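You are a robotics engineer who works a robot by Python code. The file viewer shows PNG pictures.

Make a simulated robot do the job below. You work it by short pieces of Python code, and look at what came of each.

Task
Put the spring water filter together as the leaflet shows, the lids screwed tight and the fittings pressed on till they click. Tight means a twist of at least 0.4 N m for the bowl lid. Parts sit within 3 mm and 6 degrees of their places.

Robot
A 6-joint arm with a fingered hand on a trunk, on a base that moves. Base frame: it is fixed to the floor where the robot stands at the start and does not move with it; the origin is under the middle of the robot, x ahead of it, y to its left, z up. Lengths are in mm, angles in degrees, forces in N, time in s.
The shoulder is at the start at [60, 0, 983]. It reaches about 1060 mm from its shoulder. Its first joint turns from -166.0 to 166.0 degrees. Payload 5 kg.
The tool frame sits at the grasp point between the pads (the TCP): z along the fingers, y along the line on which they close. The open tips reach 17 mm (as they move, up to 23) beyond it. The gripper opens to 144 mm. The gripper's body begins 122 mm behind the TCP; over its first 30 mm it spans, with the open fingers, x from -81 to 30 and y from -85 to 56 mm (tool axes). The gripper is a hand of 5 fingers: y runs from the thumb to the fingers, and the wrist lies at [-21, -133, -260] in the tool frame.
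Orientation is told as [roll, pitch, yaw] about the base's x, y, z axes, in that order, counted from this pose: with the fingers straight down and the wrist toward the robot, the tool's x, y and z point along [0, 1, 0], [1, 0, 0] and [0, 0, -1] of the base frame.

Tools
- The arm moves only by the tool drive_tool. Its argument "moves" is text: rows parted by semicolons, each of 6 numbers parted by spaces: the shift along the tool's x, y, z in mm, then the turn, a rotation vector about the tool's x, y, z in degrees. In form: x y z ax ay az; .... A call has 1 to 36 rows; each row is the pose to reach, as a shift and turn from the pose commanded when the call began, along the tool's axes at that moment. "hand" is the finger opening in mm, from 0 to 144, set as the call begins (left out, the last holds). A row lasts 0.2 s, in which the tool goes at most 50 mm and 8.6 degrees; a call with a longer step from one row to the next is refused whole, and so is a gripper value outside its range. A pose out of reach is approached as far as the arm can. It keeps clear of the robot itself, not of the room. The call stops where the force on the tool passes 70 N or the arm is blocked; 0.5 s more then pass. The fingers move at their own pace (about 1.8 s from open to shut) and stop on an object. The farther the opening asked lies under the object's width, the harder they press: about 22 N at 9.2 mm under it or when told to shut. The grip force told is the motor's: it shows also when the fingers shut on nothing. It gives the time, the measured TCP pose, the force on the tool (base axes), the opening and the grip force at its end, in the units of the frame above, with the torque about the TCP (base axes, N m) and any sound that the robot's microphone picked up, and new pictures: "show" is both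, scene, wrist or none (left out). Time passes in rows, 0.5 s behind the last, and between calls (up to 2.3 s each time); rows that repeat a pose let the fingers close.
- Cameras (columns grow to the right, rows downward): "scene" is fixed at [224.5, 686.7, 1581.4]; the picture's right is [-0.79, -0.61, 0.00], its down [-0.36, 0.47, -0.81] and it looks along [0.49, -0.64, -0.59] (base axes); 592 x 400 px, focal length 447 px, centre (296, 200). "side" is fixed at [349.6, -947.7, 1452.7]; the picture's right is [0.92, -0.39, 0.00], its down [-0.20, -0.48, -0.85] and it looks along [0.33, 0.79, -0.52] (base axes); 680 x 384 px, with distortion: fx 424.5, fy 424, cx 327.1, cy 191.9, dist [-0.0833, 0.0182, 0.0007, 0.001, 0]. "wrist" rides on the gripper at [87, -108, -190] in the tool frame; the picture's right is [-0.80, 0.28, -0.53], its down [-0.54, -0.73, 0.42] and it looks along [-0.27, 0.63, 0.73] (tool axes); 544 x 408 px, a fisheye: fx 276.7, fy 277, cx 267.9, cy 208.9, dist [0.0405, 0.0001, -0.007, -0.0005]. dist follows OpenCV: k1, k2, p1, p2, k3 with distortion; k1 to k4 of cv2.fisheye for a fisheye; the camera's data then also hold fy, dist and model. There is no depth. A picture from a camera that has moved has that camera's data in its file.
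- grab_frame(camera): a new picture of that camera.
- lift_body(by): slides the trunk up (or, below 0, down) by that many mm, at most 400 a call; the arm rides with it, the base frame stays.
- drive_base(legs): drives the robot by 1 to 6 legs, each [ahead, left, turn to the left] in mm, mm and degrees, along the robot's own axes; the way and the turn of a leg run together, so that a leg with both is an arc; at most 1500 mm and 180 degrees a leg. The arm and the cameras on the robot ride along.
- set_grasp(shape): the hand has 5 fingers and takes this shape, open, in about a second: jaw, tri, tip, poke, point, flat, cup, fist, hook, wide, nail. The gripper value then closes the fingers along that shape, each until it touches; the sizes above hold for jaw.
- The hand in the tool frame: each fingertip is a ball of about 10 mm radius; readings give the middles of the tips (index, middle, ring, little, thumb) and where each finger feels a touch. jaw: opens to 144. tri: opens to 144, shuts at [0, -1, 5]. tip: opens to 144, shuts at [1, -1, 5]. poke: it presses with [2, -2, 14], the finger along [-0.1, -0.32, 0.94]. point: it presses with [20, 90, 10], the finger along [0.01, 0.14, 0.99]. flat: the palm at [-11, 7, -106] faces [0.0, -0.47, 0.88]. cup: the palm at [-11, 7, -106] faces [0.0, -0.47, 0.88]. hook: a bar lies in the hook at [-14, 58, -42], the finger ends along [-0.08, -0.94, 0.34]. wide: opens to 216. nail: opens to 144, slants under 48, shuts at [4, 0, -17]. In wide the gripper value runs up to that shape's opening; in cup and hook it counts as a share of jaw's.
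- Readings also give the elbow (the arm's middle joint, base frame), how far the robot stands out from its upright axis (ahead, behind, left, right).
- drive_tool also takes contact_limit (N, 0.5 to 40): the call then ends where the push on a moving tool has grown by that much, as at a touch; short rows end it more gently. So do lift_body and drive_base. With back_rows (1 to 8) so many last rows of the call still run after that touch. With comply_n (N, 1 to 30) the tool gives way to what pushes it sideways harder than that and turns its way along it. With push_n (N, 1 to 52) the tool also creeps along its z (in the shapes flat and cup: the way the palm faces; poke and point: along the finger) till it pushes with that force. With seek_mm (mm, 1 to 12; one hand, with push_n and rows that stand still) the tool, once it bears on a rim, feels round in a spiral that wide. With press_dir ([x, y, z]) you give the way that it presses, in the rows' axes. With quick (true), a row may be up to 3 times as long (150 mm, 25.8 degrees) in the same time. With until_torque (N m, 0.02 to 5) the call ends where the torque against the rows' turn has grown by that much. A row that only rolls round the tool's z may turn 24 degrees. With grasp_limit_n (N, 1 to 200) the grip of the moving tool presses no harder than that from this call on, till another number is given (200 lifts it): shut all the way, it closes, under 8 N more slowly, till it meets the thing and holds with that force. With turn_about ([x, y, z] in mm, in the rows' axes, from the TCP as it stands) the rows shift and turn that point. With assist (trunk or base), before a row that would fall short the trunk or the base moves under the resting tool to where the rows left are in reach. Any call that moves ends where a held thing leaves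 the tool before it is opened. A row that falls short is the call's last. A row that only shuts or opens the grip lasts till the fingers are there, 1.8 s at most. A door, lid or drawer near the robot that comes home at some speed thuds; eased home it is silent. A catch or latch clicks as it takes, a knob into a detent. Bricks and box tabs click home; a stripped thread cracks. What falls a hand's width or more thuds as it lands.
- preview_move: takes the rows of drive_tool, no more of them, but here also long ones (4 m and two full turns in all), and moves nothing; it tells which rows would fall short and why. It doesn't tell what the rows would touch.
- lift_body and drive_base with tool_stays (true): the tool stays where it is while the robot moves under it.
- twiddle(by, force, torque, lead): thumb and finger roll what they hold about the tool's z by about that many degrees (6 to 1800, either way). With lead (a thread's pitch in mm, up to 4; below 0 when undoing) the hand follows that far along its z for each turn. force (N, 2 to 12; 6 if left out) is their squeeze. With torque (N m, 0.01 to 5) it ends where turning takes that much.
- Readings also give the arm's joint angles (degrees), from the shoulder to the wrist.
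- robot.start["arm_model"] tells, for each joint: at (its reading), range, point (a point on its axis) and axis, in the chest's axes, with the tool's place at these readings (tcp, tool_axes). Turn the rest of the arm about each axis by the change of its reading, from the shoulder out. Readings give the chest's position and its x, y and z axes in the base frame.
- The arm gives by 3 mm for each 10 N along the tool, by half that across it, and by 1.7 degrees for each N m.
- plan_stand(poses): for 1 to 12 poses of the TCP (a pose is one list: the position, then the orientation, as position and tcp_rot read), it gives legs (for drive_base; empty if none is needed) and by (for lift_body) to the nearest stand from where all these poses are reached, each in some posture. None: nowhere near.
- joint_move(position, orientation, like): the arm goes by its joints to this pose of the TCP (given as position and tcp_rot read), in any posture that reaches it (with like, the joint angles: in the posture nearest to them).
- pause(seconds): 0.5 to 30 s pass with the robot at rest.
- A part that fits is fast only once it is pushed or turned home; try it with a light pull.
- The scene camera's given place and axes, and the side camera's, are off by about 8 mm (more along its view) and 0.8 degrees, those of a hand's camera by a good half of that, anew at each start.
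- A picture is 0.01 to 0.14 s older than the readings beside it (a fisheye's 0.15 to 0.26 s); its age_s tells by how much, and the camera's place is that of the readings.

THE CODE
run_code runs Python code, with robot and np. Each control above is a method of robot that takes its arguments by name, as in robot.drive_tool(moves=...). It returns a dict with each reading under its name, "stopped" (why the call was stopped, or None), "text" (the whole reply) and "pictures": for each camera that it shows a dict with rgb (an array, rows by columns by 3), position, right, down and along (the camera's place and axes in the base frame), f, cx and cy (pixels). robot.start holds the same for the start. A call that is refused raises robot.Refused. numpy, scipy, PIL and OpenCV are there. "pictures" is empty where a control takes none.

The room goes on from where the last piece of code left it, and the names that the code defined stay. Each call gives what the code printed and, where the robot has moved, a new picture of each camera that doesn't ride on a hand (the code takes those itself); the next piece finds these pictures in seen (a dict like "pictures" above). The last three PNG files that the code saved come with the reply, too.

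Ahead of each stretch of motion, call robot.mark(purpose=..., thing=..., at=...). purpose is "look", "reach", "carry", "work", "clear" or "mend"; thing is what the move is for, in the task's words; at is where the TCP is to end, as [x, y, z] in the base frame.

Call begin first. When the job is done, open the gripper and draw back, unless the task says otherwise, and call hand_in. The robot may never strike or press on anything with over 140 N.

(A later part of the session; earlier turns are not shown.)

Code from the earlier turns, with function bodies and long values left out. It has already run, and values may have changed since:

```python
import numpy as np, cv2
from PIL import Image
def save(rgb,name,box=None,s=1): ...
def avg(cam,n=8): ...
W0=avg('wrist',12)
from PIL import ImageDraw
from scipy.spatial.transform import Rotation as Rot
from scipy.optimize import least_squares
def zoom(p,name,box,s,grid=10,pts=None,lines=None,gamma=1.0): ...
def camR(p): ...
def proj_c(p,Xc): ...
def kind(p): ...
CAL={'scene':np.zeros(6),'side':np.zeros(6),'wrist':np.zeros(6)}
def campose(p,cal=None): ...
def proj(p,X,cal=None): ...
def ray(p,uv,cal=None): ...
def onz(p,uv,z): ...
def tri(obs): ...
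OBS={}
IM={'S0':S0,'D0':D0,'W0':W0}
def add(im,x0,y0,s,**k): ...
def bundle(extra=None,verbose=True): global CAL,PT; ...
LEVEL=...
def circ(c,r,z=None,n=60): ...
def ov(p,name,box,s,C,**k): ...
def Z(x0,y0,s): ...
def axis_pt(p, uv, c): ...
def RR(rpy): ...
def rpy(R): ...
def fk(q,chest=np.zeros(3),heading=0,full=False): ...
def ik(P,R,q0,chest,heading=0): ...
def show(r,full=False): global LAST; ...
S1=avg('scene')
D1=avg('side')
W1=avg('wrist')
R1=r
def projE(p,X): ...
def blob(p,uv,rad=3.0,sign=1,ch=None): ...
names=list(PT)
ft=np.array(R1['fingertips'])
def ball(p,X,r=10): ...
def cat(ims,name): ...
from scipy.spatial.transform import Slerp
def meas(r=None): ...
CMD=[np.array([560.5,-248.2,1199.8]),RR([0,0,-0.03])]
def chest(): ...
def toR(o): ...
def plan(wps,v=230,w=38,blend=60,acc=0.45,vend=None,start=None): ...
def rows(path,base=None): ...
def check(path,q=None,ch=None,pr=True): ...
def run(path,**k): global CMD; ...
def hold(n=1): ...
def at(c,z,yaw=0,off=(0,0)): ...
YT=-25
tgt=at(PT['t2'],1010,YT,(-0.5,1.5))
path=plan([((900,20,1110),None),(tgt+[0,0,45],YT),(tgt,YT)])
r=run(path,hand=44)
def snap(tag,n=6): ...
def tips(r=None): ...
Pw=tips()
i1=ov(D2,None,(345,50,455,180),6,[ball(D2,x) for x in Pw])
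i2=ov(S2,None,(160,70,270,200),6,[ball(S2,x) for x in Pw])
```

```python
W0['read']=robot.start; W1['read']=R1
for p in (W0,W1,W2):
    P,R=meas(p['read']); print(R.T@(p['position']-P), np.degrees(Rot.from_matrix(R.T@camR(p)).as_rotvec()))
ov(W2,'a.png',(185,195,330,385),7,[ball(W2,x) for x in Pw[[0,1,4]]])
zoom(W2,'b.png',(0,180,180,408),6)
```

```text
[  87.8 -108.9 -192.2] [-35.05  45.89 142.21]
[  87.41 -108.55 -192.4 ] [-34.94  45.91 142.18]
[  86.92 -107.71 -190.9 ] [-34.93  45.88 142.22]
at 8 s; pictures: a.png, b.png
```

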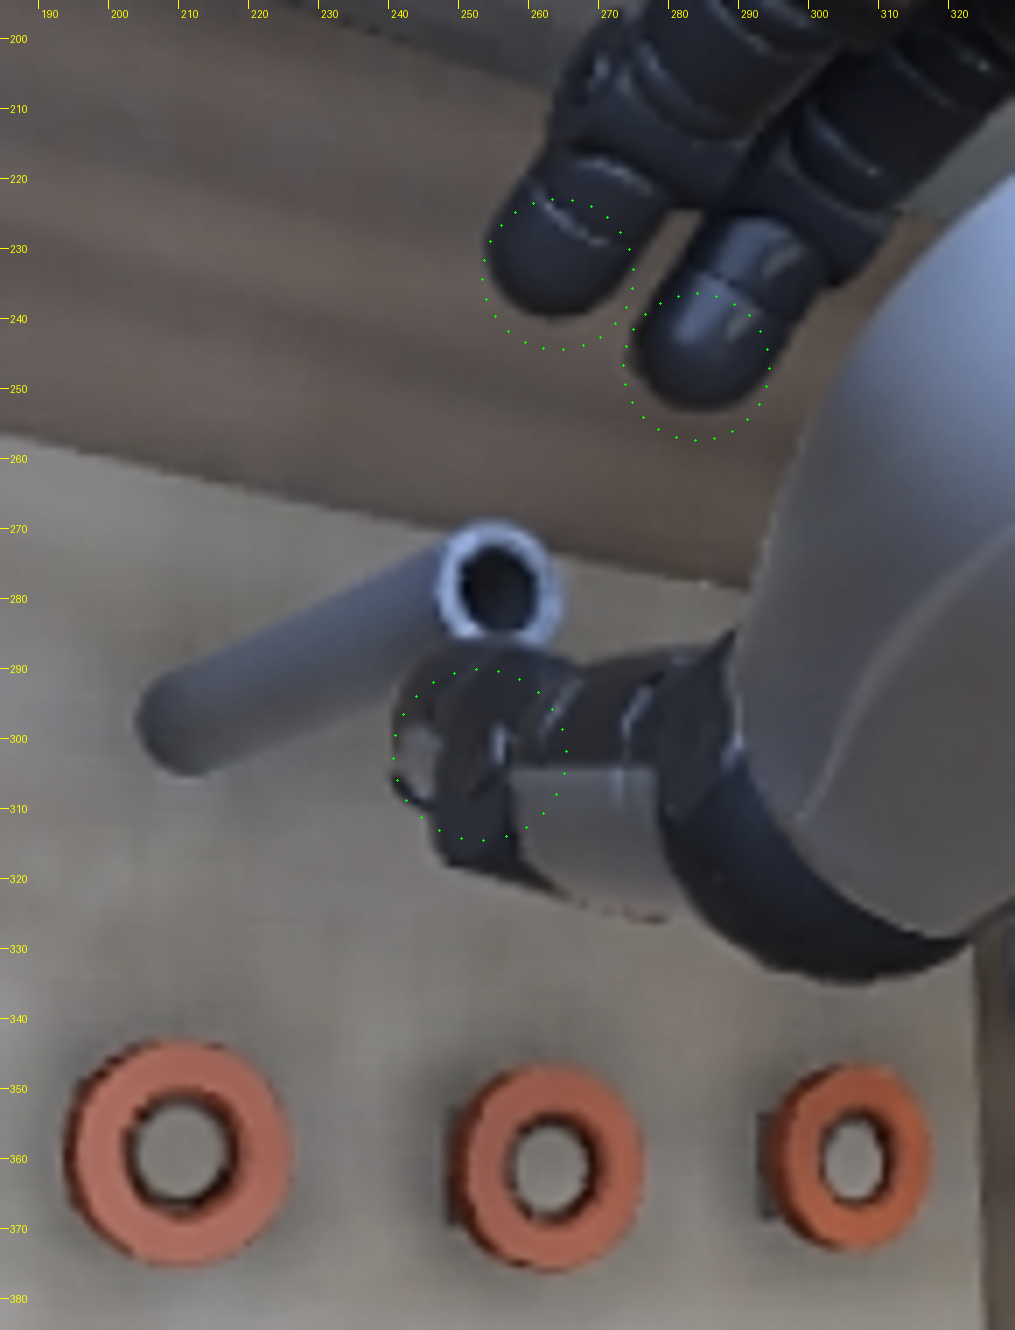

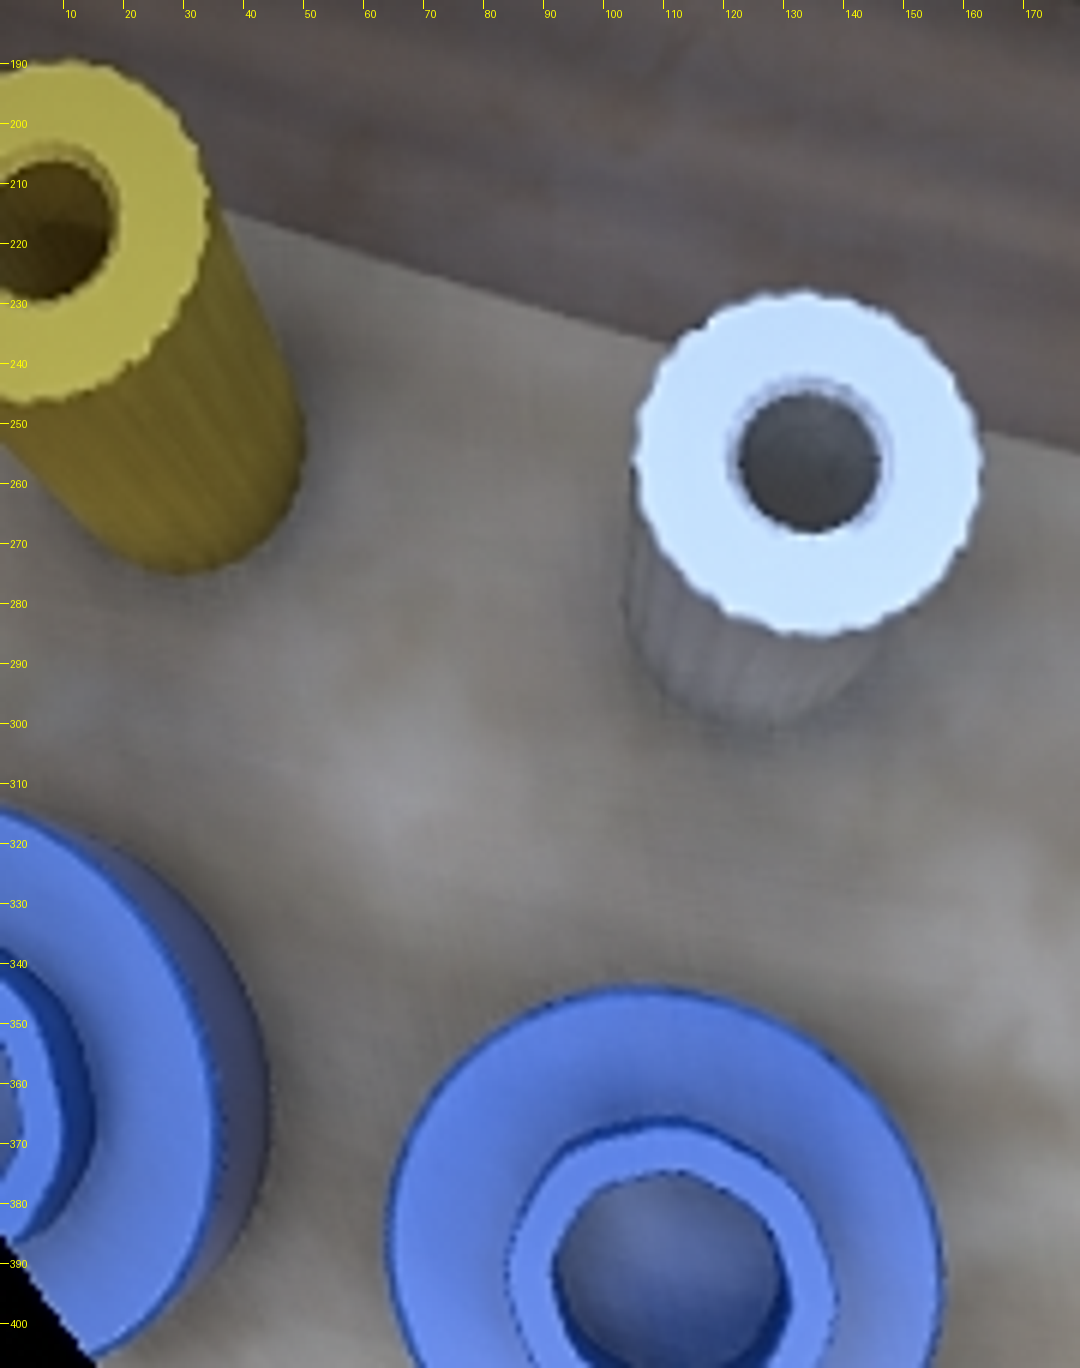

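```python
add('W2',185,195,7,t2=(499,587),w2=(181,1153),w1=(553,1168),w0=(858,1156))
add('W2',0,180,6,cw=(808,462),l0=(672,1285),cy=(48,224))
FIX=[('W2',Pw[0],Z(185,195,7)(556,247),1.0),('W2',Pw[1],Z(185,195,7)(701,344),1.0)]
def bundle(verbose=True,sE=(.4,.4,.4,.05,.05,.05)):
    global CAL,PT
    names=[n for n in OBS if len(OBS[n])>=2]
    X0=np.array([tri([(IM[i],uv) for i,uv in OBS[n].items()]) for n in names])
    byim={}
    for j,n in enumerate(names):
        for i,uv in OBS[n].items(): byim.setdefault(i,[]).append((j,uv))
    byim={i:(np.array([a for a,b in v]),np.array([b for a,b in v])) for i,v in byim.items()}
    ks=['scene','side','wrist']
    wims=[i for i in byim if kind(IM[i])=='wrist']
    def f(x,rep=False):
        cal={k:x[6*a:6*a+6] for a,k in enumerate(ks)}; E=x[18:18+6*len(wims)].reshape(-1,6); X=x[18+6*len(wims):].reshape(-1,3)
        r=[]
        for i,(js,uv) in byim.items():
            c=cal
            if i in wims: c=dict(cal); c['wrist']=cal['wrist']+E[wims.index(i)]
            e=proj(IM[i],X[js],c)-uv
            if rep: print(i,'rms %.2f'%np.sqrt((e**2).mean()),[(names[j],np.round(a,1).tolist()) for j,a in zip(js,e) if np.abs(a).max()>0.7], E[wims.index(i)].round(2) if i in wims else '')
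            r.append(e.ravel()/0.25)
        for i,Xf,uv,sg in FIX:
            e=proj(IM[i],Xf,cal)[0]-uv; r.append(e/sg)
            if rep: print('  fix',i,e.round(1))
        r+= [cal['scene']/[5,5,9,.5,.5,.5],cal['side']/[5,5,9,.5,.5,.5],cal['wrist']/[3,3,5,.3,.3,.3],(E/sE).ravel()]
        P=dict(zip(names,X))
        for g in LEVEL:
            z=np.array([P[n][2] for n in g if n in P]); r.append((z-z.mean())/0.2)
        return np.concatenate(r)
    x0=np.concatenate([np.concatenate([CAL[k] for k in ks]),np.zeros(6*len(wims)),X0.ravel()])
    s=least_squares(f,x0,loss='soft_l1',f_scale=2.0,x_scale='jac',max_nfev=40)
    if verbose: f(s.x,True)
    CAL={k:s.x[6*a:6*a+6] for a,k in enumerate(ks)}
    PT.update(dict(zip(names,s.x[18+6*len(wims):].reshape(-1,3))))
    for a,i in enumerate(wims): IM[i]['E']=s.x[18+6*a:24+6*a]
    if verbose:
        print({k:np.round(v,2).tolist() for k,v in CAL.items()})
        print('; '.join(f'{n} {PT[n].round(1).tolist()}' for n in names))
bundle()
i1=ov(D2,None,(375,90,435,180),9,[ball(D2,x) for x in Pw]); i2=ov(S2,None,(175,110,235,200),9,[ball(S2,x) for x in Pw])
c=PT['t2']
i3=ov(W2,None,(195,210,305,320),7,[ball(W2,x) for x in Pw[[0,1,4]]]+[circ(c,9.5,n=24),circ(c,6.5,n=24),circ(c,9.5,856,n=24)])
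cat([i1,i2,i3],'b.png')
```

```text
S0 rms 0.15 [] 
D0 rms 0.16 [] 
W0 rms 0.13 [] [-0.23  0.   -0.21  0.01 -0.04  0.03]
W1 rms 0.10 [] [ 0.26  0.12  0.34 -0.02  0.05 -0.03]
W2 rms 0.10 [] [-0.05 -0.08 -0.16  0.01 -0.01 -0.  ]
  fix W2 [0.6 0.3]
  fix W2 [-0.5 -0.4]
{'scene': [0.51, -4.6, 19.59, -0.52, 0.35, -0.05], 'side': [-2.21, 0.3, 4.34, 0.33, -0.42, -0.4], 'wrist': [-1.14, 2.36, -6.6, -0.09, -0.12, 0.05]}
s0 [572.3, -203.3, 882.5]; s1 [566.4, -255.3, 882.4]; s2 [560.6, -307.9, 882.5]; s3 [555.7, -352.7, 882.4]; s4 [549.1, -412.4, 882.5]; s5 [543.9, -457.5, 882.5]; s6 [532.5, -561.4, 882.4]; gd [572.5, -203.3, 869.3]; rd [532.8, -561.1, 869.3]; bFL [547.8, -182.4, 869.1]; bBL [724.5, -200.8, 869.2]; f0 [662.5, -268.3, 943.9]; f1 [648.6, -393.7, 943.9]; f2 [634.8, -518.5, 944.0]; t0 [972.5, -105.1, 976.2]; t1 [980.4, -30.3, 976.2]; t2 [988.5, 43.9, 976.2]; w0 [893.6, -96.2, 871.5]; w1 [900.4, -21.8, 871.5]; w2 [908.5, 52.9, 871.5]; ga [724.6, -73.1, 885.6]; red [733.6, 11.5, 907.1]; grn [740.1, 70.9, 907.0]; l0 [878.6, 171.5, 926.2]; l1 [891.5, 289.8, 926.2]; cw [1000.1, 158.2, 964.3]; pFR [650.2, -119.7, 855.7]; pFL [715.0, 494.3, 855.6]; o0 [754.5, 184.6, 865.3]; o1 [766.2, 304.5, 865.3]; o2 [804.0, 421.6, 863.2]; lf [787.4, -173.0, 845.4]; l2 [904.1, 409.1, 926.1]; cy [1014.1, 276.8, 964.3]; ck [1026.3, 395.6, 964.4]
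at 8 s; pictures: b.png
```

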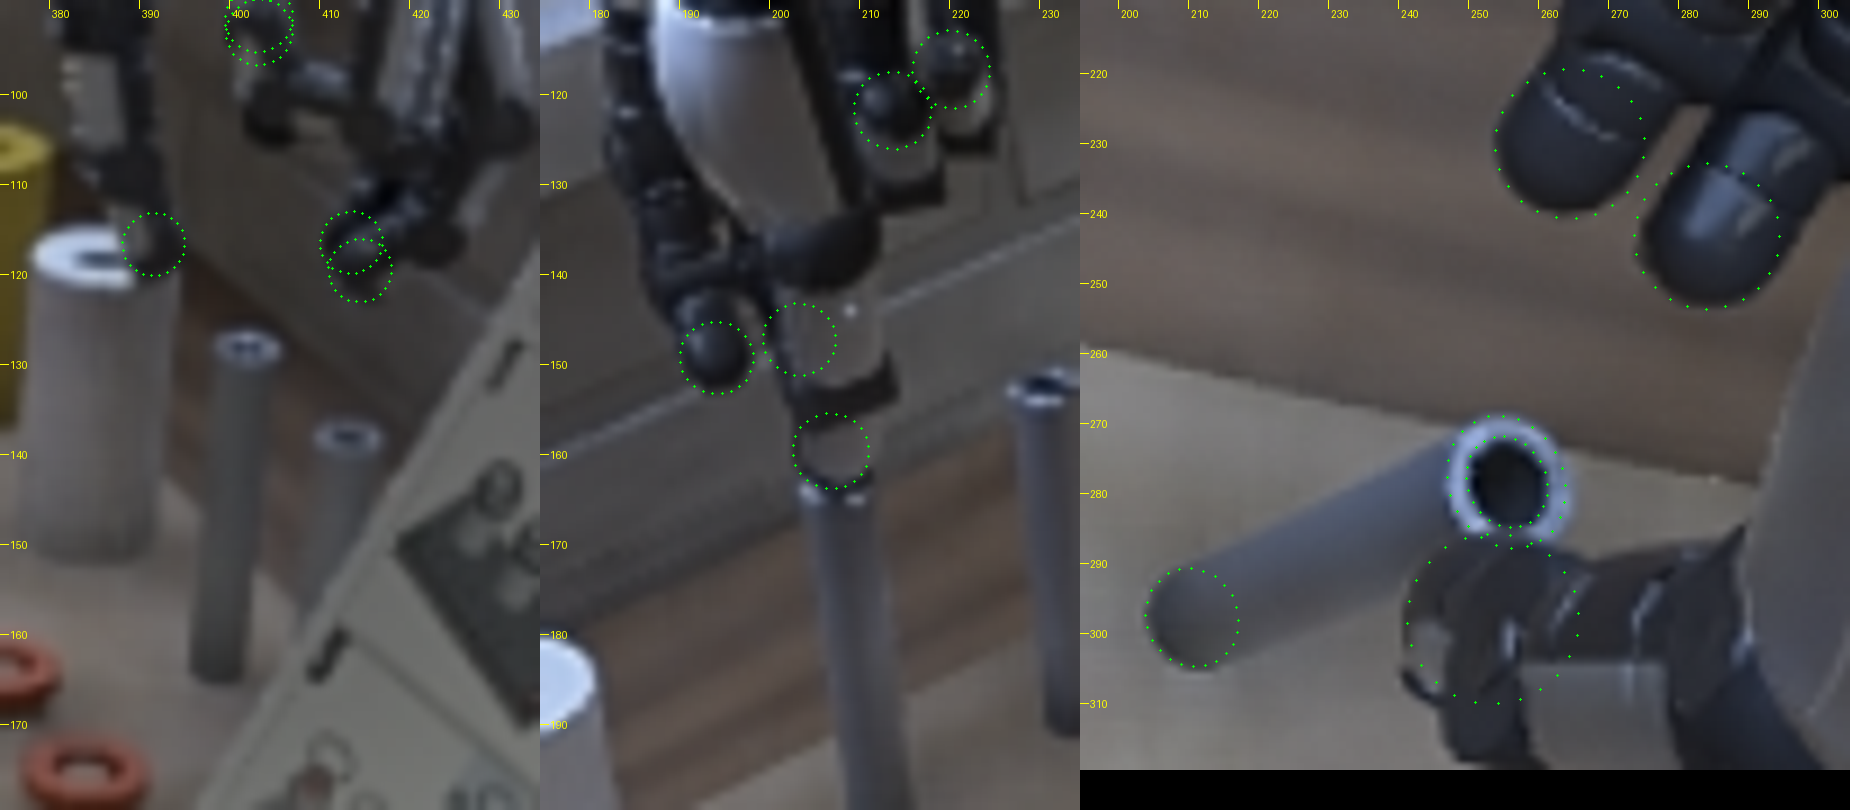

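```python
HE=[]
def addHE(p):
    P,R=meas(p['read']); HE.append((R.T@(p['position']-P),R.T@camR(p)))
for p in (W0,W1,W2): addHE(p)
def toolpose(p):
    t=np.mean([h[0] for h in HE],0); Rc=Rot.from_matrix([h[1] for h in HE]).mean().as_matrix()
    R=camR(p)@Rc.T; return p['position']-R@t,R
def sync(pr=False):
    global CMD
    p=robot.grab_frame(camera='wrist')['pictures']['wrist']; p=dict(p); p['read']=LAST; addHE(p)
    P,R=toolpose(p)
    if pr: print('    pose',P.round(1),rpy(R).round(2),'vs cmd',(P-CMD[0]).round(1),'vs read',(P-meas()[0]).round(1))
    CMD=[P,R]; return P,R
def go(wps,v=230,w=38,blend=60,acc=0.45,extra=0,**k):
    path=plan(wps,v=v,w=w,blend=blend,acc=acc); path+=[path[-1]]*extra
    r=run(path,**k); sync(True); return r
def grip(hand=0,n=1,**k):
    r=run(hold(n),hand=hand,**k); print('    tips',r['fingertips']); return r
sync(True)
r=go([(at(PT['t2'],969.5,YT,(-0.2,1.5)),YT)],v=100,hand=34)
print(r['fingertips'])
r=grip(0,grasp_limit_n=10); print(r['text']); sync(True)
snap(3)
Pw=tips()
i1=ov(D3,None,(375,100,435,180),9,[circ(c,9.5,n=16),circ(c,9.5,856,n=16)]); i2=ov(S3,None,(180,130,235,210),9,[circ(c,9.5,n=16),circ(c,9.5,856,n=16)])
i3=ov(W3,None,(195,210,305,320),7,[circ(c,9.5,n=24),circ(c,6.5,n=24),circ(c,9.5,856,n=24)])
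cat([i1,i2,i3],'b.png')
```

```text
pose [ 993.7   50.9 1010. ] [ -0.18   0.01 -25.  ] vs cmd [0.6 2.1 0. ] vs read [ 0.3 -0.4 -0.8]
stopped: None | t=9.8 position=[986.7, 44.6, 971.2] tcp_rot=[0.1, -0.2, -24.8] contact_force=[-0.1, 0.0, 0.6] wrist_torque=[-0.01, -0.04, 0.03] opening=33.3 grip_force=0.1
    {"joints allow a turn about the tool's z of": [60.0, -90.0]}
    meas-cmd [-0.5 -0.1  1.7] [ 0.  -0.2  0.2]
    pose [986.6  43.9 971.5] [  0.1   -0.11 -24.85] vs cmd [-0.6 -0.8  2. ] vs read [-0.1 -0.7  0.3]
[[13.0, 27.0, 5.9], [-11.7, 26.8, 5.6], [-34.8, -9.4, -77.2], [-52.1, -12.4, -87.7], [0.2, -28.1, 4.0]]
stopped: None | t=11.5 position=[987.0, 44.2, 970.8] tcp_rot=[0.1, -0.2, -24.9] contact_force=[-0.3, 0.3, 0.4] wrist_torque=[0.0, -0.03, 0.01] opening=8.1 grip_force=9.8
    {'mean force': [0.27, 0.09, 0.13], 'touch': [[7.9, 8.2, 6.2], [-7.2, 6.9, 6.3], None, None, [-0.7, -8.4, 4.2]], "joints allow a turn about the tool's z of": [60.0, -90.0]}
    meas-cmd [ 0.4  0.3 -0.7] [-0.  -0.1 -0. ]
    tips [[13.2, 12.8, 6.0], [-11.6, 11.9, 5.7], [-35.1, -10.1, -85.7], [-51.2, -11.4, -94.1], [0.6, -16.2, 3.9]]
t: 11.5
position: [987.0, 44.2, 970.8]
tcp_rot: [0.1, -0.2, -24.9]
contact_force: [-0.3, 0.3, 0.4]
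mean force: [0.27, 0.09, 0.13]
wrist_torque: [0.0, -0.03, 0.01]
opening: 8.1
grip_force: 9.8
shape: tri
fingertips: [[13.2, 12.8, 6.0], [-11.6, 11.9, 5.7], [-35.1, -10.1, -85.7], [-51.2, -11.4, -94.1], [0.6, -16.2, 3.9]]
touch: [[7.9, 8.2, 6.2], [-7.2, 6.9, 6.3], -, -, [-0.7, -8.4, 4.2]]
joint angles: [0.1, 32.4, 0.0, 75.4, -35.1, 46.4, 26.3]
elbow: [452.1, 80.6, 1320.6]
joints allow a turn about the tool's z of: [60.0, -90.0]
trunk travel left (down, up): [-452.0, 138.0]
robot x, y, heading: [168.9, 85.8, 0.1]
stands out: [880.0, 319.0, 319.0, 319.0]
chest position: [170.3, 80.6, 1041.3]
chest axes: [[1.0, 0.0, -0.0016], [0.0, 1.0, -0.0004], [0.0016, 0.0004, 1.0]]
    pose [986.9  43.6 970.9] [  0.09  -0.12 -24.88] vs cmd [ 0.2 -0.2 -0.5] vs read [-0.1 -0.6  0.1]
at 11 s; pictures: scene, side, b.png
```

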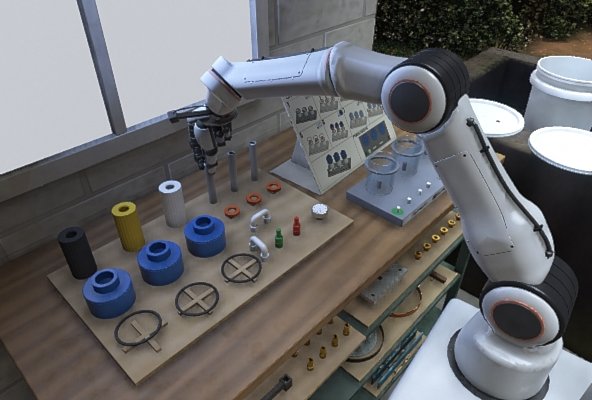

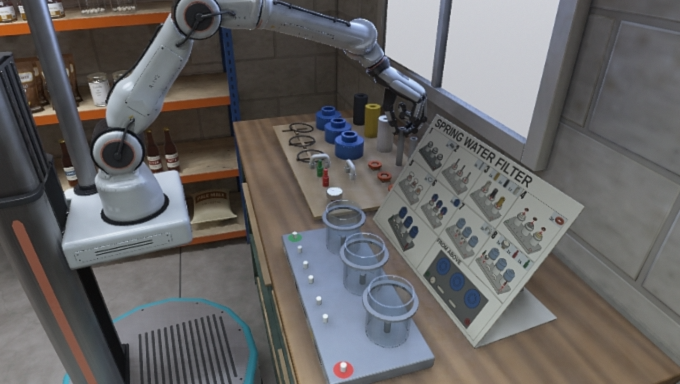

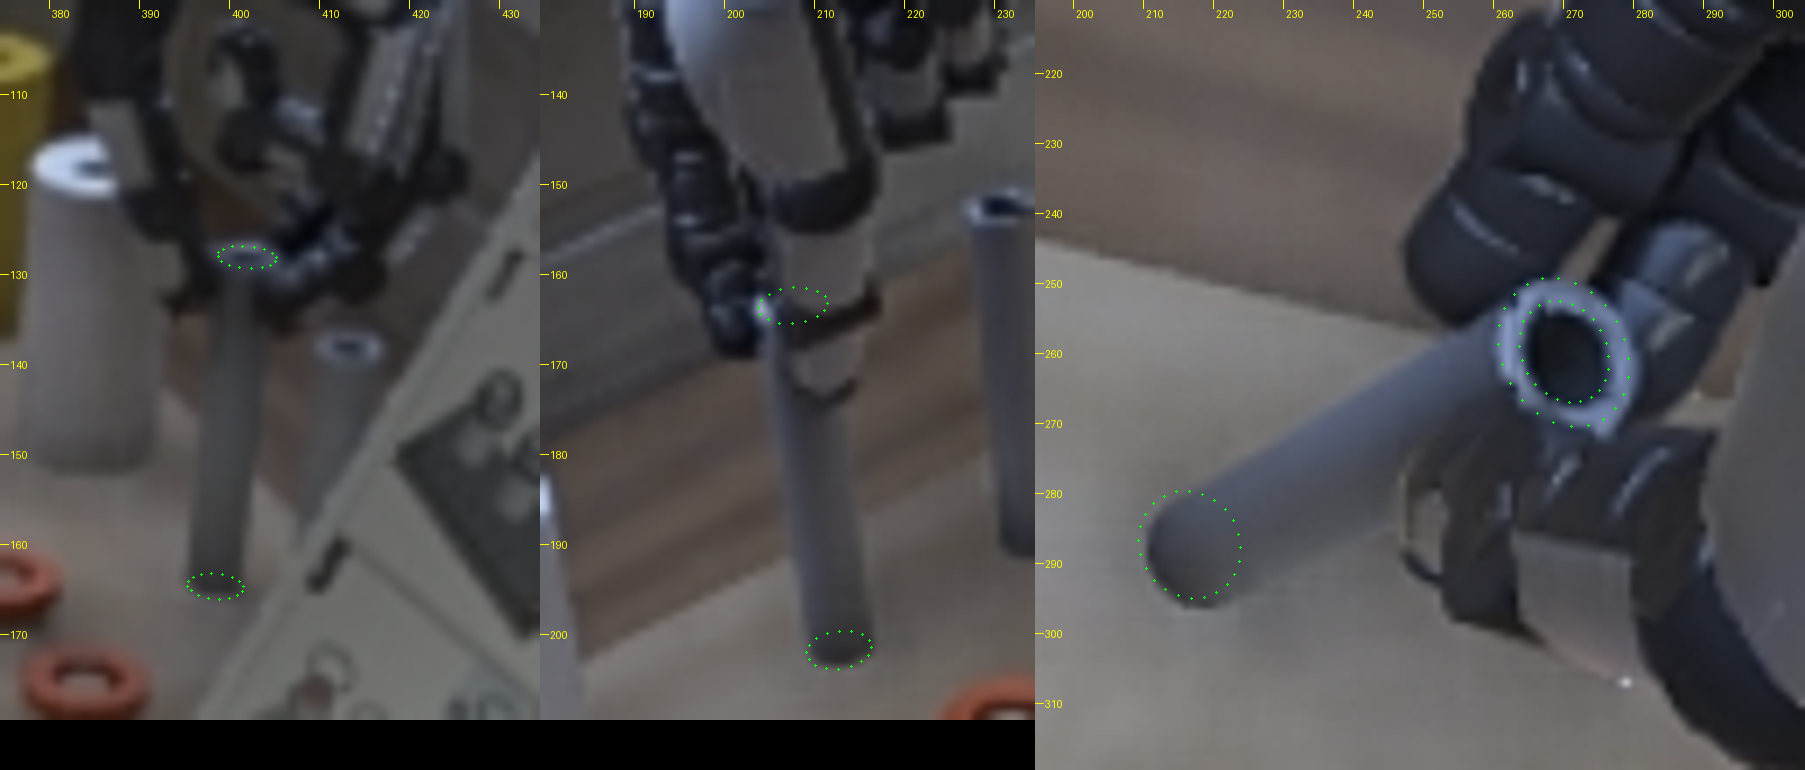

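```python
YB=-40
tg=at(PT['f2'],1020,YB,(0.3,1.3))
robot.mark(purpose='carry',thing='first tube',at=[tg[0],tg[1],984])
path=plan([(CMD[0]+[0,0,50],YT,35),((770,-60,1105),None,150),((tg[0],tg[1],1105),YB,35),(tg,YB)])
check(path)
r=run(path); sync(True); print(r['fingertips'],r.get('touch'))
snap(4)
def bowl(f):
    c=PT[f]; return [circ(c,45.5),circ(c,37,963.5),circ(c,37,869.3),circ(c,5.5,869.3,14),circ(c,5.5,893,14)]
def held(off,r,zs,n=20):
    P,R=CMD; return [P+circ(np.array([off[0],off[1],z]),r,n=n)@R.T for z in zs]
C=bowl('f2')+held((0.3,1.3),9.5,(-5.3,114.7))
ov(W4,'a.png',(150,200,330,360),8,C)
i1=ov(D4,None,(345,230,435,360),9,C); i2=ov(S4,None,(400,80,470,170),9,C); cat([i1,i2],'b.png')
```

```text
rows 21 err 0.0 maxstep [6. 7. 0. 7. 4. 5. 7.] min q5 46 min q3 69 end [ 61.  27.   0.  77.   6.  50. -45.]
stopped: None | t=16.8 position=[631.9, -517.2, 1018.3] tcp_rot=[0.0, 0.0, -40.1] contact_force=[0.0, 1.2, -0.8] wrist_torque=[-0.01, 0.0, 0.0] opening=8.7 grip_force=10.3
    {'touch': [[7.8, 8.6, 5.3], [-7.0, 7.5, 5.3], None, None, [0.4, -8.3, 3.6]], "joints allow a turn about the tool's z of": [110.0, -60.0]}
    meas-cmd [-1.7  0.6 -1.7] [ 0.   0.  -0.1]
    pose [ 632.7 -515.9 1016.1] [  0.04  -0.04 -40.19] vs cmd [-0.9  2.  -3.9] vs read [ 0.8  1.3 -2.2]
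[[13.2, 12.8, 6.0], [-11.6, 11.9, 5.7], [-35.2, -5.4, -93.3], [-53.4, -7.5, -100.6], [1.3, -16.0, 3.7]] [[7.8, 8.6, 5.3], [-7.0, 7.5, 5.3], None, None, [0.4, -8.3, 3.6]]
at 17 s; pictures: scene, side, a.png, b.png
```

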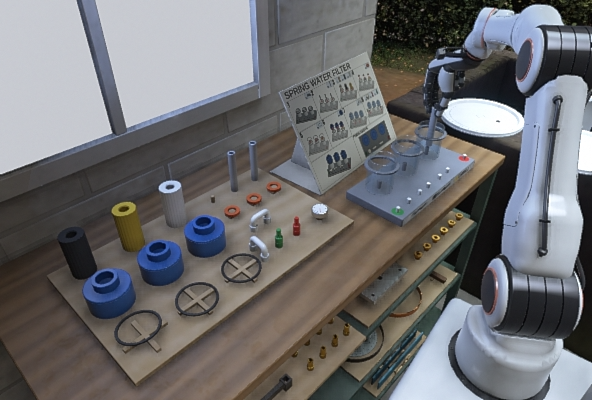

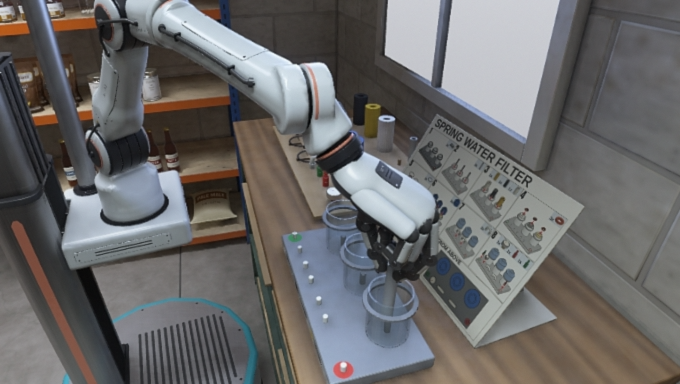

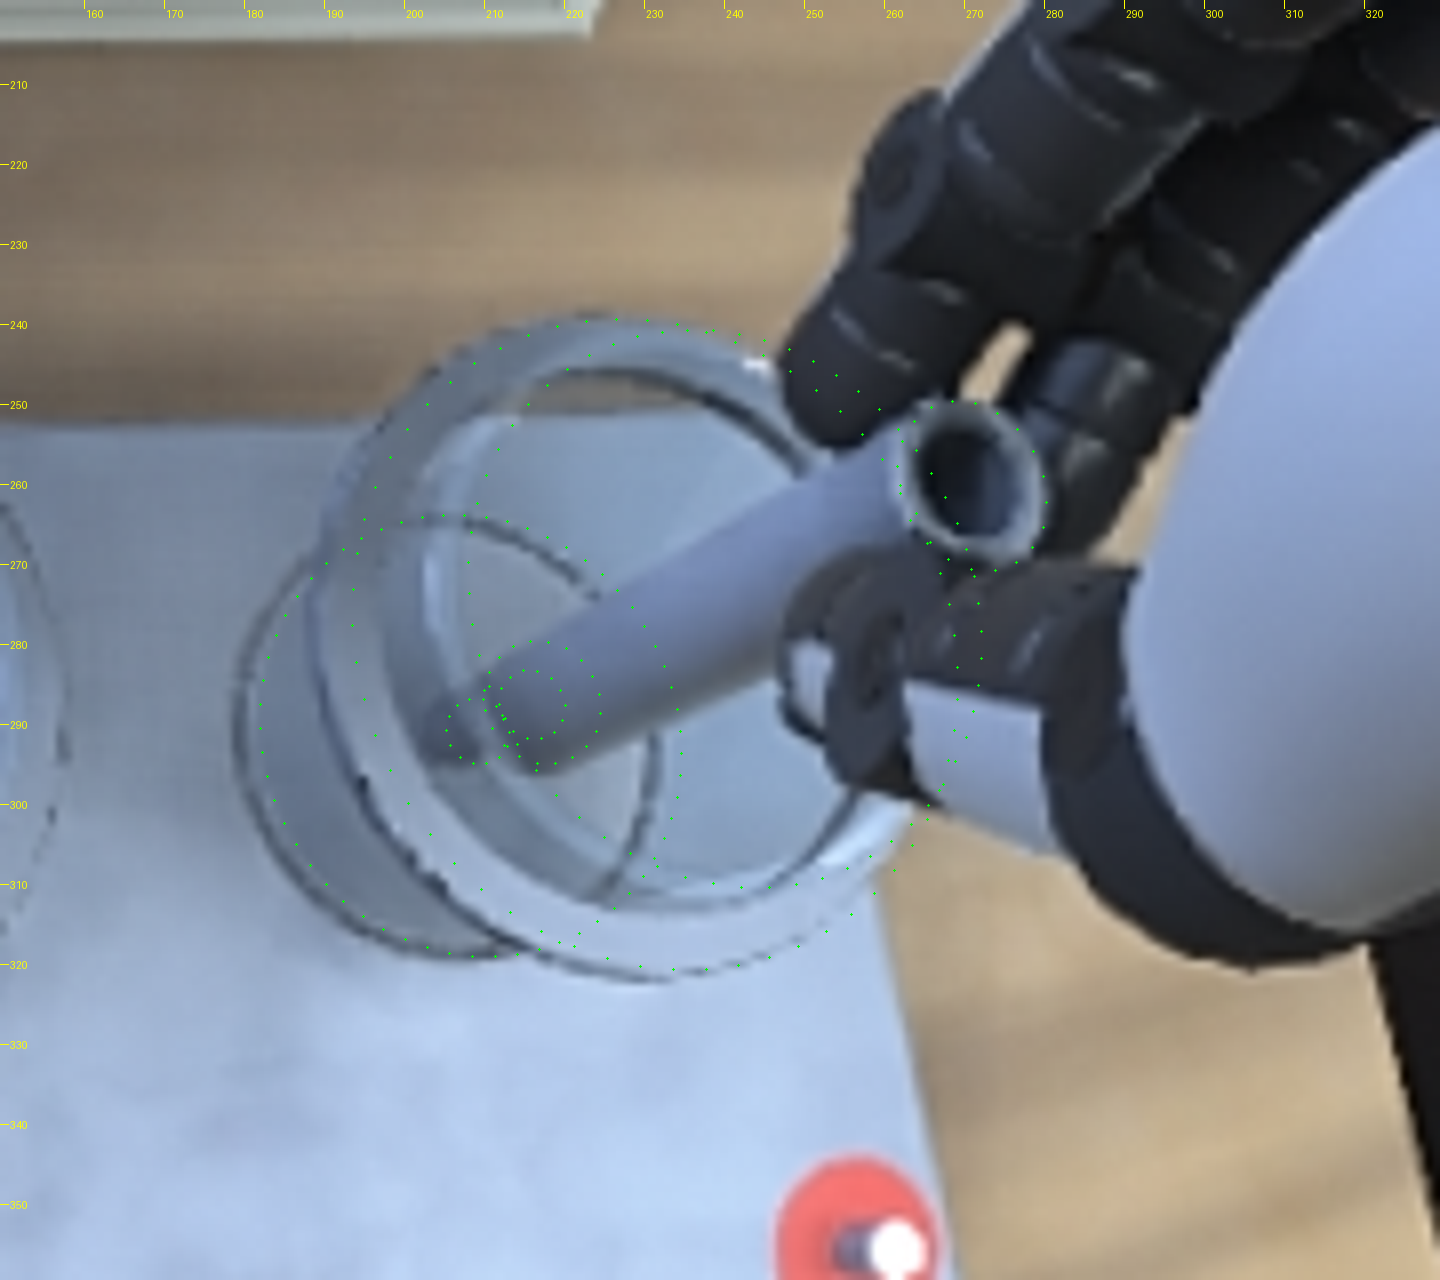

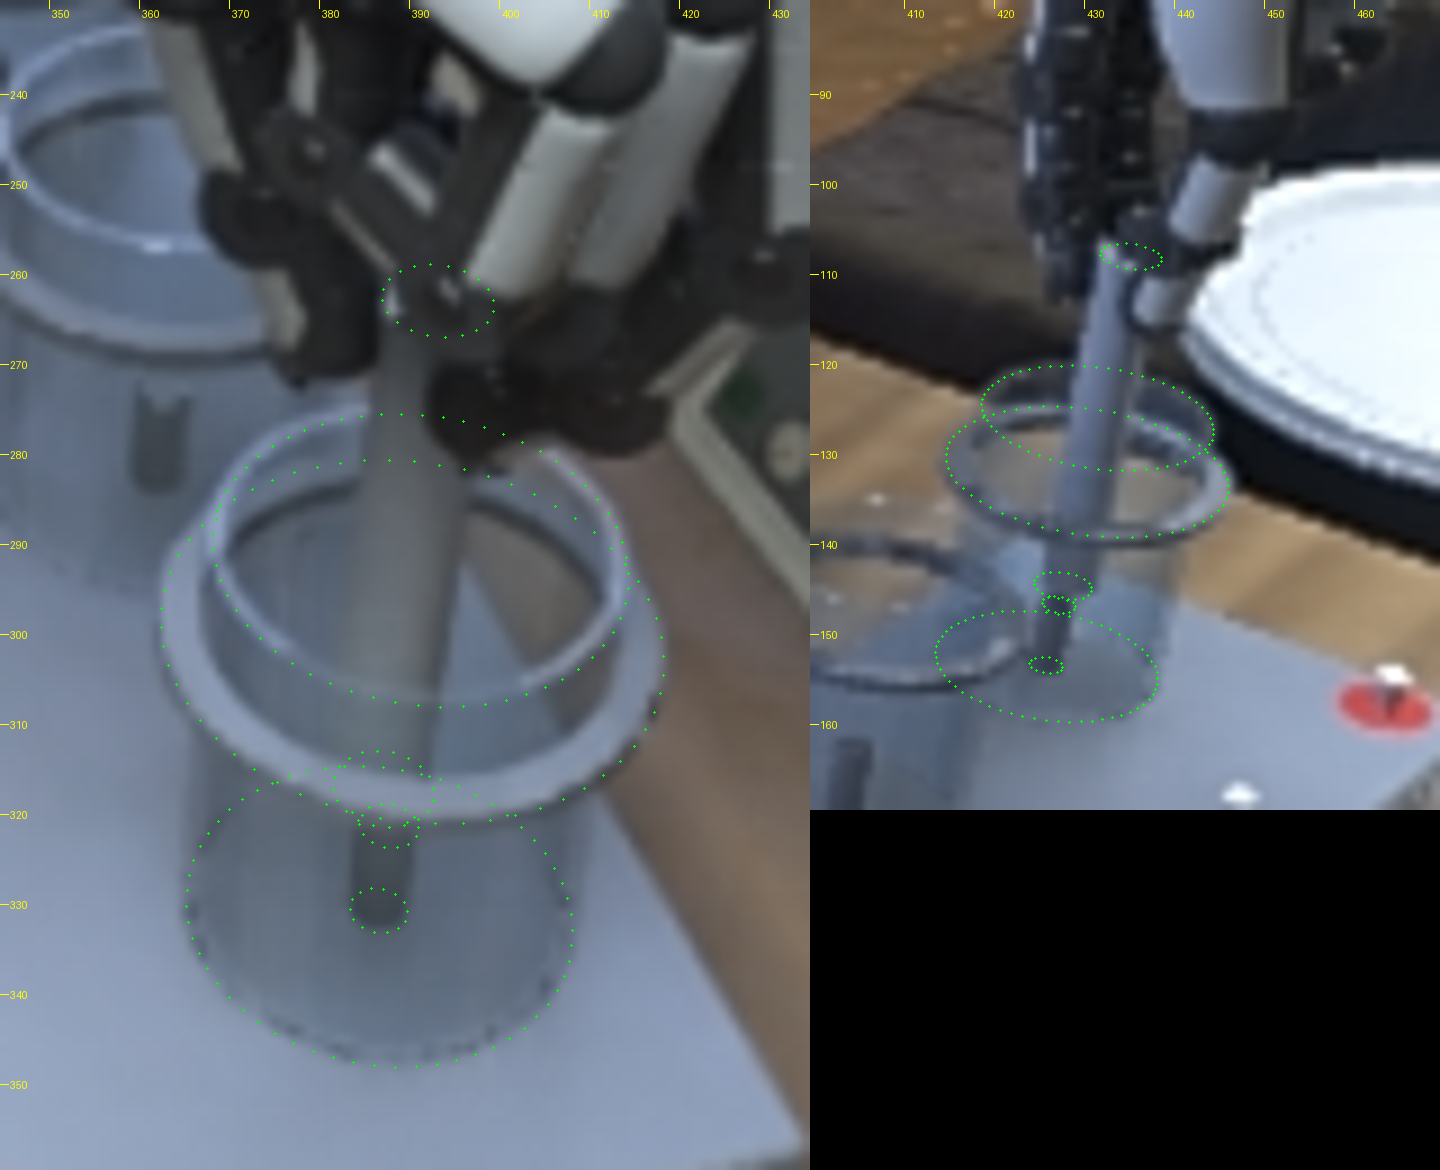

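```python
zoom(W4,'a.png',(0,210,290,408),5.2,pts=[proj(W4,PT[n])[0] for n in PT])
zoom(S4,'b.png',(190,170,260,225),10)
```

```text
at 17 s; pictures: a.png, b.png
```

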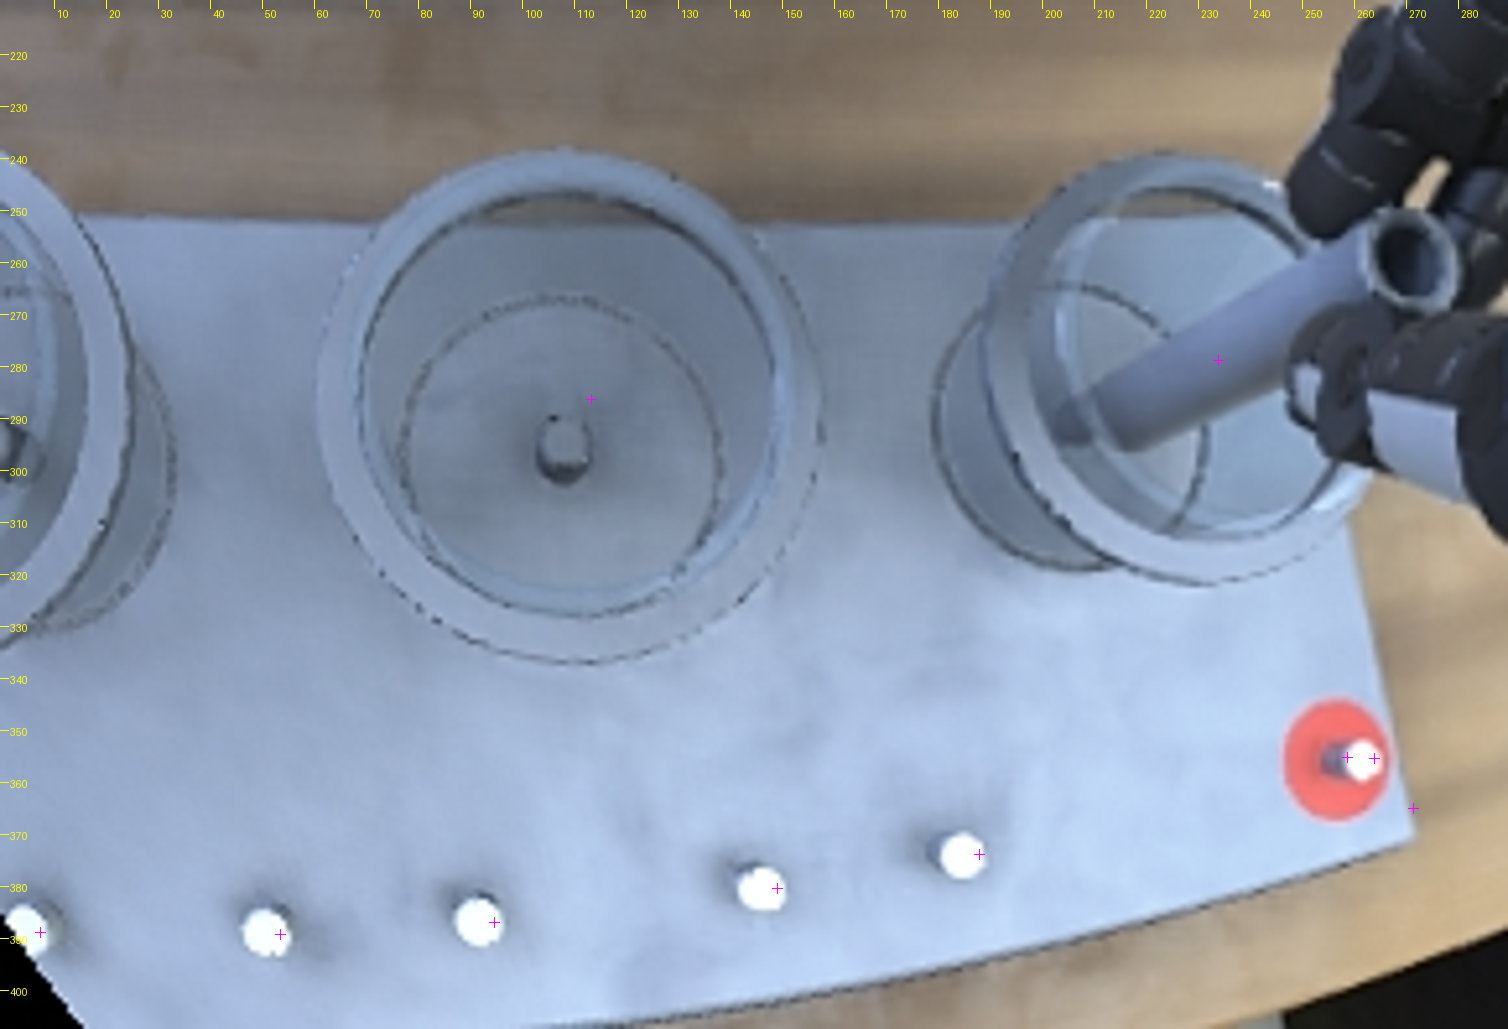

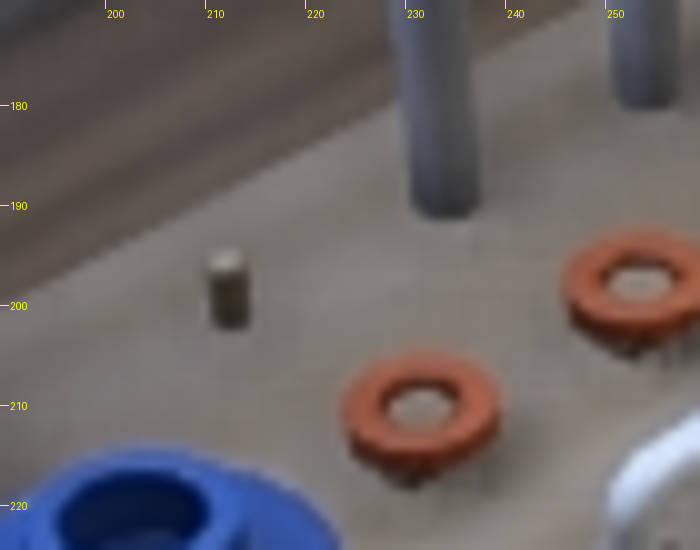

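```python
def fitc(p,uvs,z):
    Q=np.array([onz(p,uv,z) for uv in uvs])[:,:2]
    A=np.c_[2*Q,np.ones(len(Q))]; s=np.linalg.lstsq(A,(Q**2).sum(1),rcond=None)[0]
    r=np.sqrt(s[2]+s[:2]@s[:2]); return np.array([s[0],s[1],z]),r,np.std(np.linalg.norm(Q-s[:2],axis=1))
def cobs(im,name,x0,y0,s,pts,z=None):
    c,r,sd=fitc(IM[im],[Z(x0,y0,s)(*a) for a in pts],PT[name][2] if z is None else z)
    OBS.setdefault(name,{})[im]=tuple(proj(IM[im],c)[0]); print(name,c.round(1),'r %.1f sd %.2f'%(r,sd))
add('W4',0,210,5.2,s2=(267,933),s3=(480,922),s4=(762,890),s5=(963,856),s6=(1362,760),rd=(1337,760))
cobs('W4','f1',0,210,5.2,[(565,147),(316,400),(575,663),(823,420),(380,572),(745,597),(675,175),(400,205)])
cobs('W4','f2',150,200,8,[(600,311),(315,600),(650,981),(880,878),(380,400),(720,328),(530,955)])
z=Z(0,210,5.2)
print('bottom f1',fitc(W4,[z(*a) for a in [(560,297),(402,460),(720,460),(450,345),(670,345),(700,545),(420,540)]],869.3))
z=Z(150,200,8)
print('bottom f2',fitc(W4,[z(*a) for a in [(450,519),(240,740),(470,955),(655,760),(590,592),(300,565),(310,890),(610,885)]],869.3))
bundle(sE=(.7,.7,.7,.05,.05,.05))
```

```text
f1 [ 649.6 -390.3  943.9] r 46.1 sd 0.16
f2 [ 635.8 -514.8  944. ] r 47.1 sd 0.50
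bottom f1 (array([ 649.27, -389.91,  869.3 ]), np.float64(36.42439524790512), np.float64(0.5093753569327367))
bottom f2 (array([ 635.66, -514.14,  869.3 ]), np.float64(36.36900614638975), np.float64(0.22073021875999968))
S0 rms 0.15 [] 
D0 rms 0.16 [] 
W0 rms 0.14 [] [-0.8  -0.22 -0.22  0.02 -0.03  0.03]
W1 rms 0.09 [] [ 0.2   0.4   0.62 -0.02  0.02 -0.02]
W4 rms 0.07 [] [ 0.75 -0.23  0.06  0.01  0.02 -0.  ]
W2 rms 0.10 [] [-0.24 -0.12 -0.46  0.   -0.01 -0.  ]
  fix W2 [0.4 0.5]
  fix W2 [-0.3  0.1]
{'scene': [-0.75, -4.95, 25.65, -0.58, 0.38, -0.03], 'side': [-0.44, 2.69, 7.72, 0.31, -0.37, -0.35], 'wrist': [-0.95, 2.41, -1.45, -0.12, -0.14, 0.1]}
s0 [574.7, -204.5, 879.5]; s1 [568.8, -256.4, 879.5]; s2 [563.0, -308.9, 879.5]; s3 [558.0, -353.5, 879.5]; s4 [551.3, -412.9, 879.5]; s5 [546.1, -457.7, 879.5]; s6 [534.7, -561.4, 879.4]; gd [574.9, -204.5, 866.5]; rd [534.8, -561.3, 866.5]; bFL [550.3, -183.6, 866.3]; bBL [726.5, -202.1, 866.4]; f0 [664.7, -269.4, 940.8]; f1 [651.1, -394.2, 940.8]; f2 [637.1, -518.6, 940.8]; t0 [974.3, -106.9, 972.9]; t1 [982.2, -32.2, 972.9]; t2 [990.4, 41.7, 972.9]; w0 [895.5, -97.9, 868.4]; w1 [902.4, -23.7, 868.5]; w2 [910.5, 50.9, 868.4]; ga [726.9, -74.7, 882.6]; red [735.9, 9.7, 904.1]; grn [742.5, 69.0, 904.1]; l0 [880.9, 169.3, 923.1]; l1 [893.9, 287.4, 923.2]; cw [1002.2, 155.9, 961.2]; pFR [652.5, -121.1, 852.8]; pFL [717.8, 491.6, 852.8]; o0 [756.9, 182.5, 862.4]; o1 [768.7, 302.1, 862.5]; o2 [806.6, 418.9, 860.3]; lf [789.4, -174.4, 842.5]; l2 [906.6, 406.4, 923.1]; cy [1016.3, 274.2, 961.1]; ck [1028.6, 392.8, 961.2]
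at 17 s; pictures: none, as the robot has not moved
```

```python
def resample(p,X,gain=None):
    H,W,_=X.shape; uv=projE(p,X.reshape(-1,3)).reshape(H,W,2).astype(np.float32)
    o=cv2.remap(p['f32'],uv[...,0],uv[...,1],cv2.INTER_CUBIC)
    if gain:
        lo,hi=np.percentile(o,[1,99]); o=(o-lo)/(hi-lo+1e-6)*255
    return np.clip(o,0,255).astype(np.uint8)
def elev(p,c,z0,z1,hw=25,s=8,marks=(),gain=True,zs=()):
    C,_=campose(p); d=np.array(c[:2])-C[:2]; d/=np.linalg.norm(d); e=np.array([d[1],-d[0]])
    a=(np.arange(int(2*hw*s))+.5)/s-hw; z=z1-(np.arange(int((z1-z0)*s))+.5)/s
    A,Zz=np.meshgrid(a,z); X=np.stack([c[0]+A*e[0],c[1]+A*e[1],Zz],2)
    im=Image.fromarray(resample(p,X,gain)); dr=ImageDraw.Draw(im)
    for m in (0,)+tuple(marks)+tuple(-x for x in marks):
        for y in range(0,im.height,12): dr.line([((m+hw)*s,y),((m+hw)*s,y+3)],fill=(0,255,0))
    for zz in range(int(z0//10+1)*10,int(z1),10): dr.line([(0,(z1-zz)*s),(10,(z1-zz)*s)],fill=(255,255,0)); dr.text((12,(z1-zz)*s-5),str(zz),fill=(255,255,0))
    dr.text((40,2),kind(p)+' right=(%.2f,%.2f)'%tuple(e),fill=(255,255,0))
    return im
def topv(p,c,z,hw=25,s=8,rs=(),gain=True,cs=()):
    a=(np.arange(int(2*hw*s))+.5)/s-hw; A,B=np.meshgrid(a,a)
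    X=np.stack([c[0]+A,c[1]-B,np.full_like(A,z)],2)   # right=+x, up=+y
    im=Image.fromarray(resample(p,X,gain)); dr=ImageDraw.Draw(im)
    for r in rs:
        for t in np.linspace(0,2*np.pi,36,endpoint=False):
            x,y=(hw+r*np.cos(t))*s,(hw+r*np.sin(t))*s; dr.ellipse([x-1,y-1,x+1,y+1],fill=(0,255,0))
    dr.line([(hw*s-5,hw*s),(hw*s+5,hw*s)],fill=(0,255,0)); dr.line([(hw*s,hw*s-5),(hw*s,hw*s+5)],fill=(0,255,0))
    for q in cs:
        x,y=(hw+q[0]-c[0])*s,(hw-q[1]+c[1])*s; dr.line([(x-5,y),(x+5,y)],fill=(255,0,255)); dr.line([(x,y-5),(x,y+5)],fill=(255,0,255))
    dr.text((2,2),kind(p)+' z=%.1f (right +x, up +y) %g px/mm'%(z,s),fill=(255,255,0))
    return im
def toolE(p):
    P,R=toolpose(p); E=p.get('E',np.zeros(6)); Rc=camR(p); C=np.array(p['position'])
    dR=Rot.from_rotvec(Rc@np.radians(E[3:])).as_matrix()
    return C+Rc@E[:3]+dR@(P-C),dR@R
c=PT['f2']; print(toolE(W4)[0],rpy(toolE(W4)[1]))
cat([elev(p,c,860,1030,25,7,(5.5,9.5)) for p in (D4,S4,W4)],'a.png')
zt=toolE(W4)[0][2]
print('tube top above tcp at grasp', PT['t2'][2]-toolpose(W3)[0][2])
cat([topv(W4,c,zt+2,22,12,(6,9.5)),topv(W4,c,zt-118,22,12,(5.5,9.5)),topv(W4,c,866.5,22,12,(5.5,))],'b.png')
```

```text
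[ 632.72 -516.57 1016.62] [  0.02  -0.05 -40.19]
tube top above tcp at grasp 1.6484650247548416
at 17 s; pictures: a.png, b.png
```

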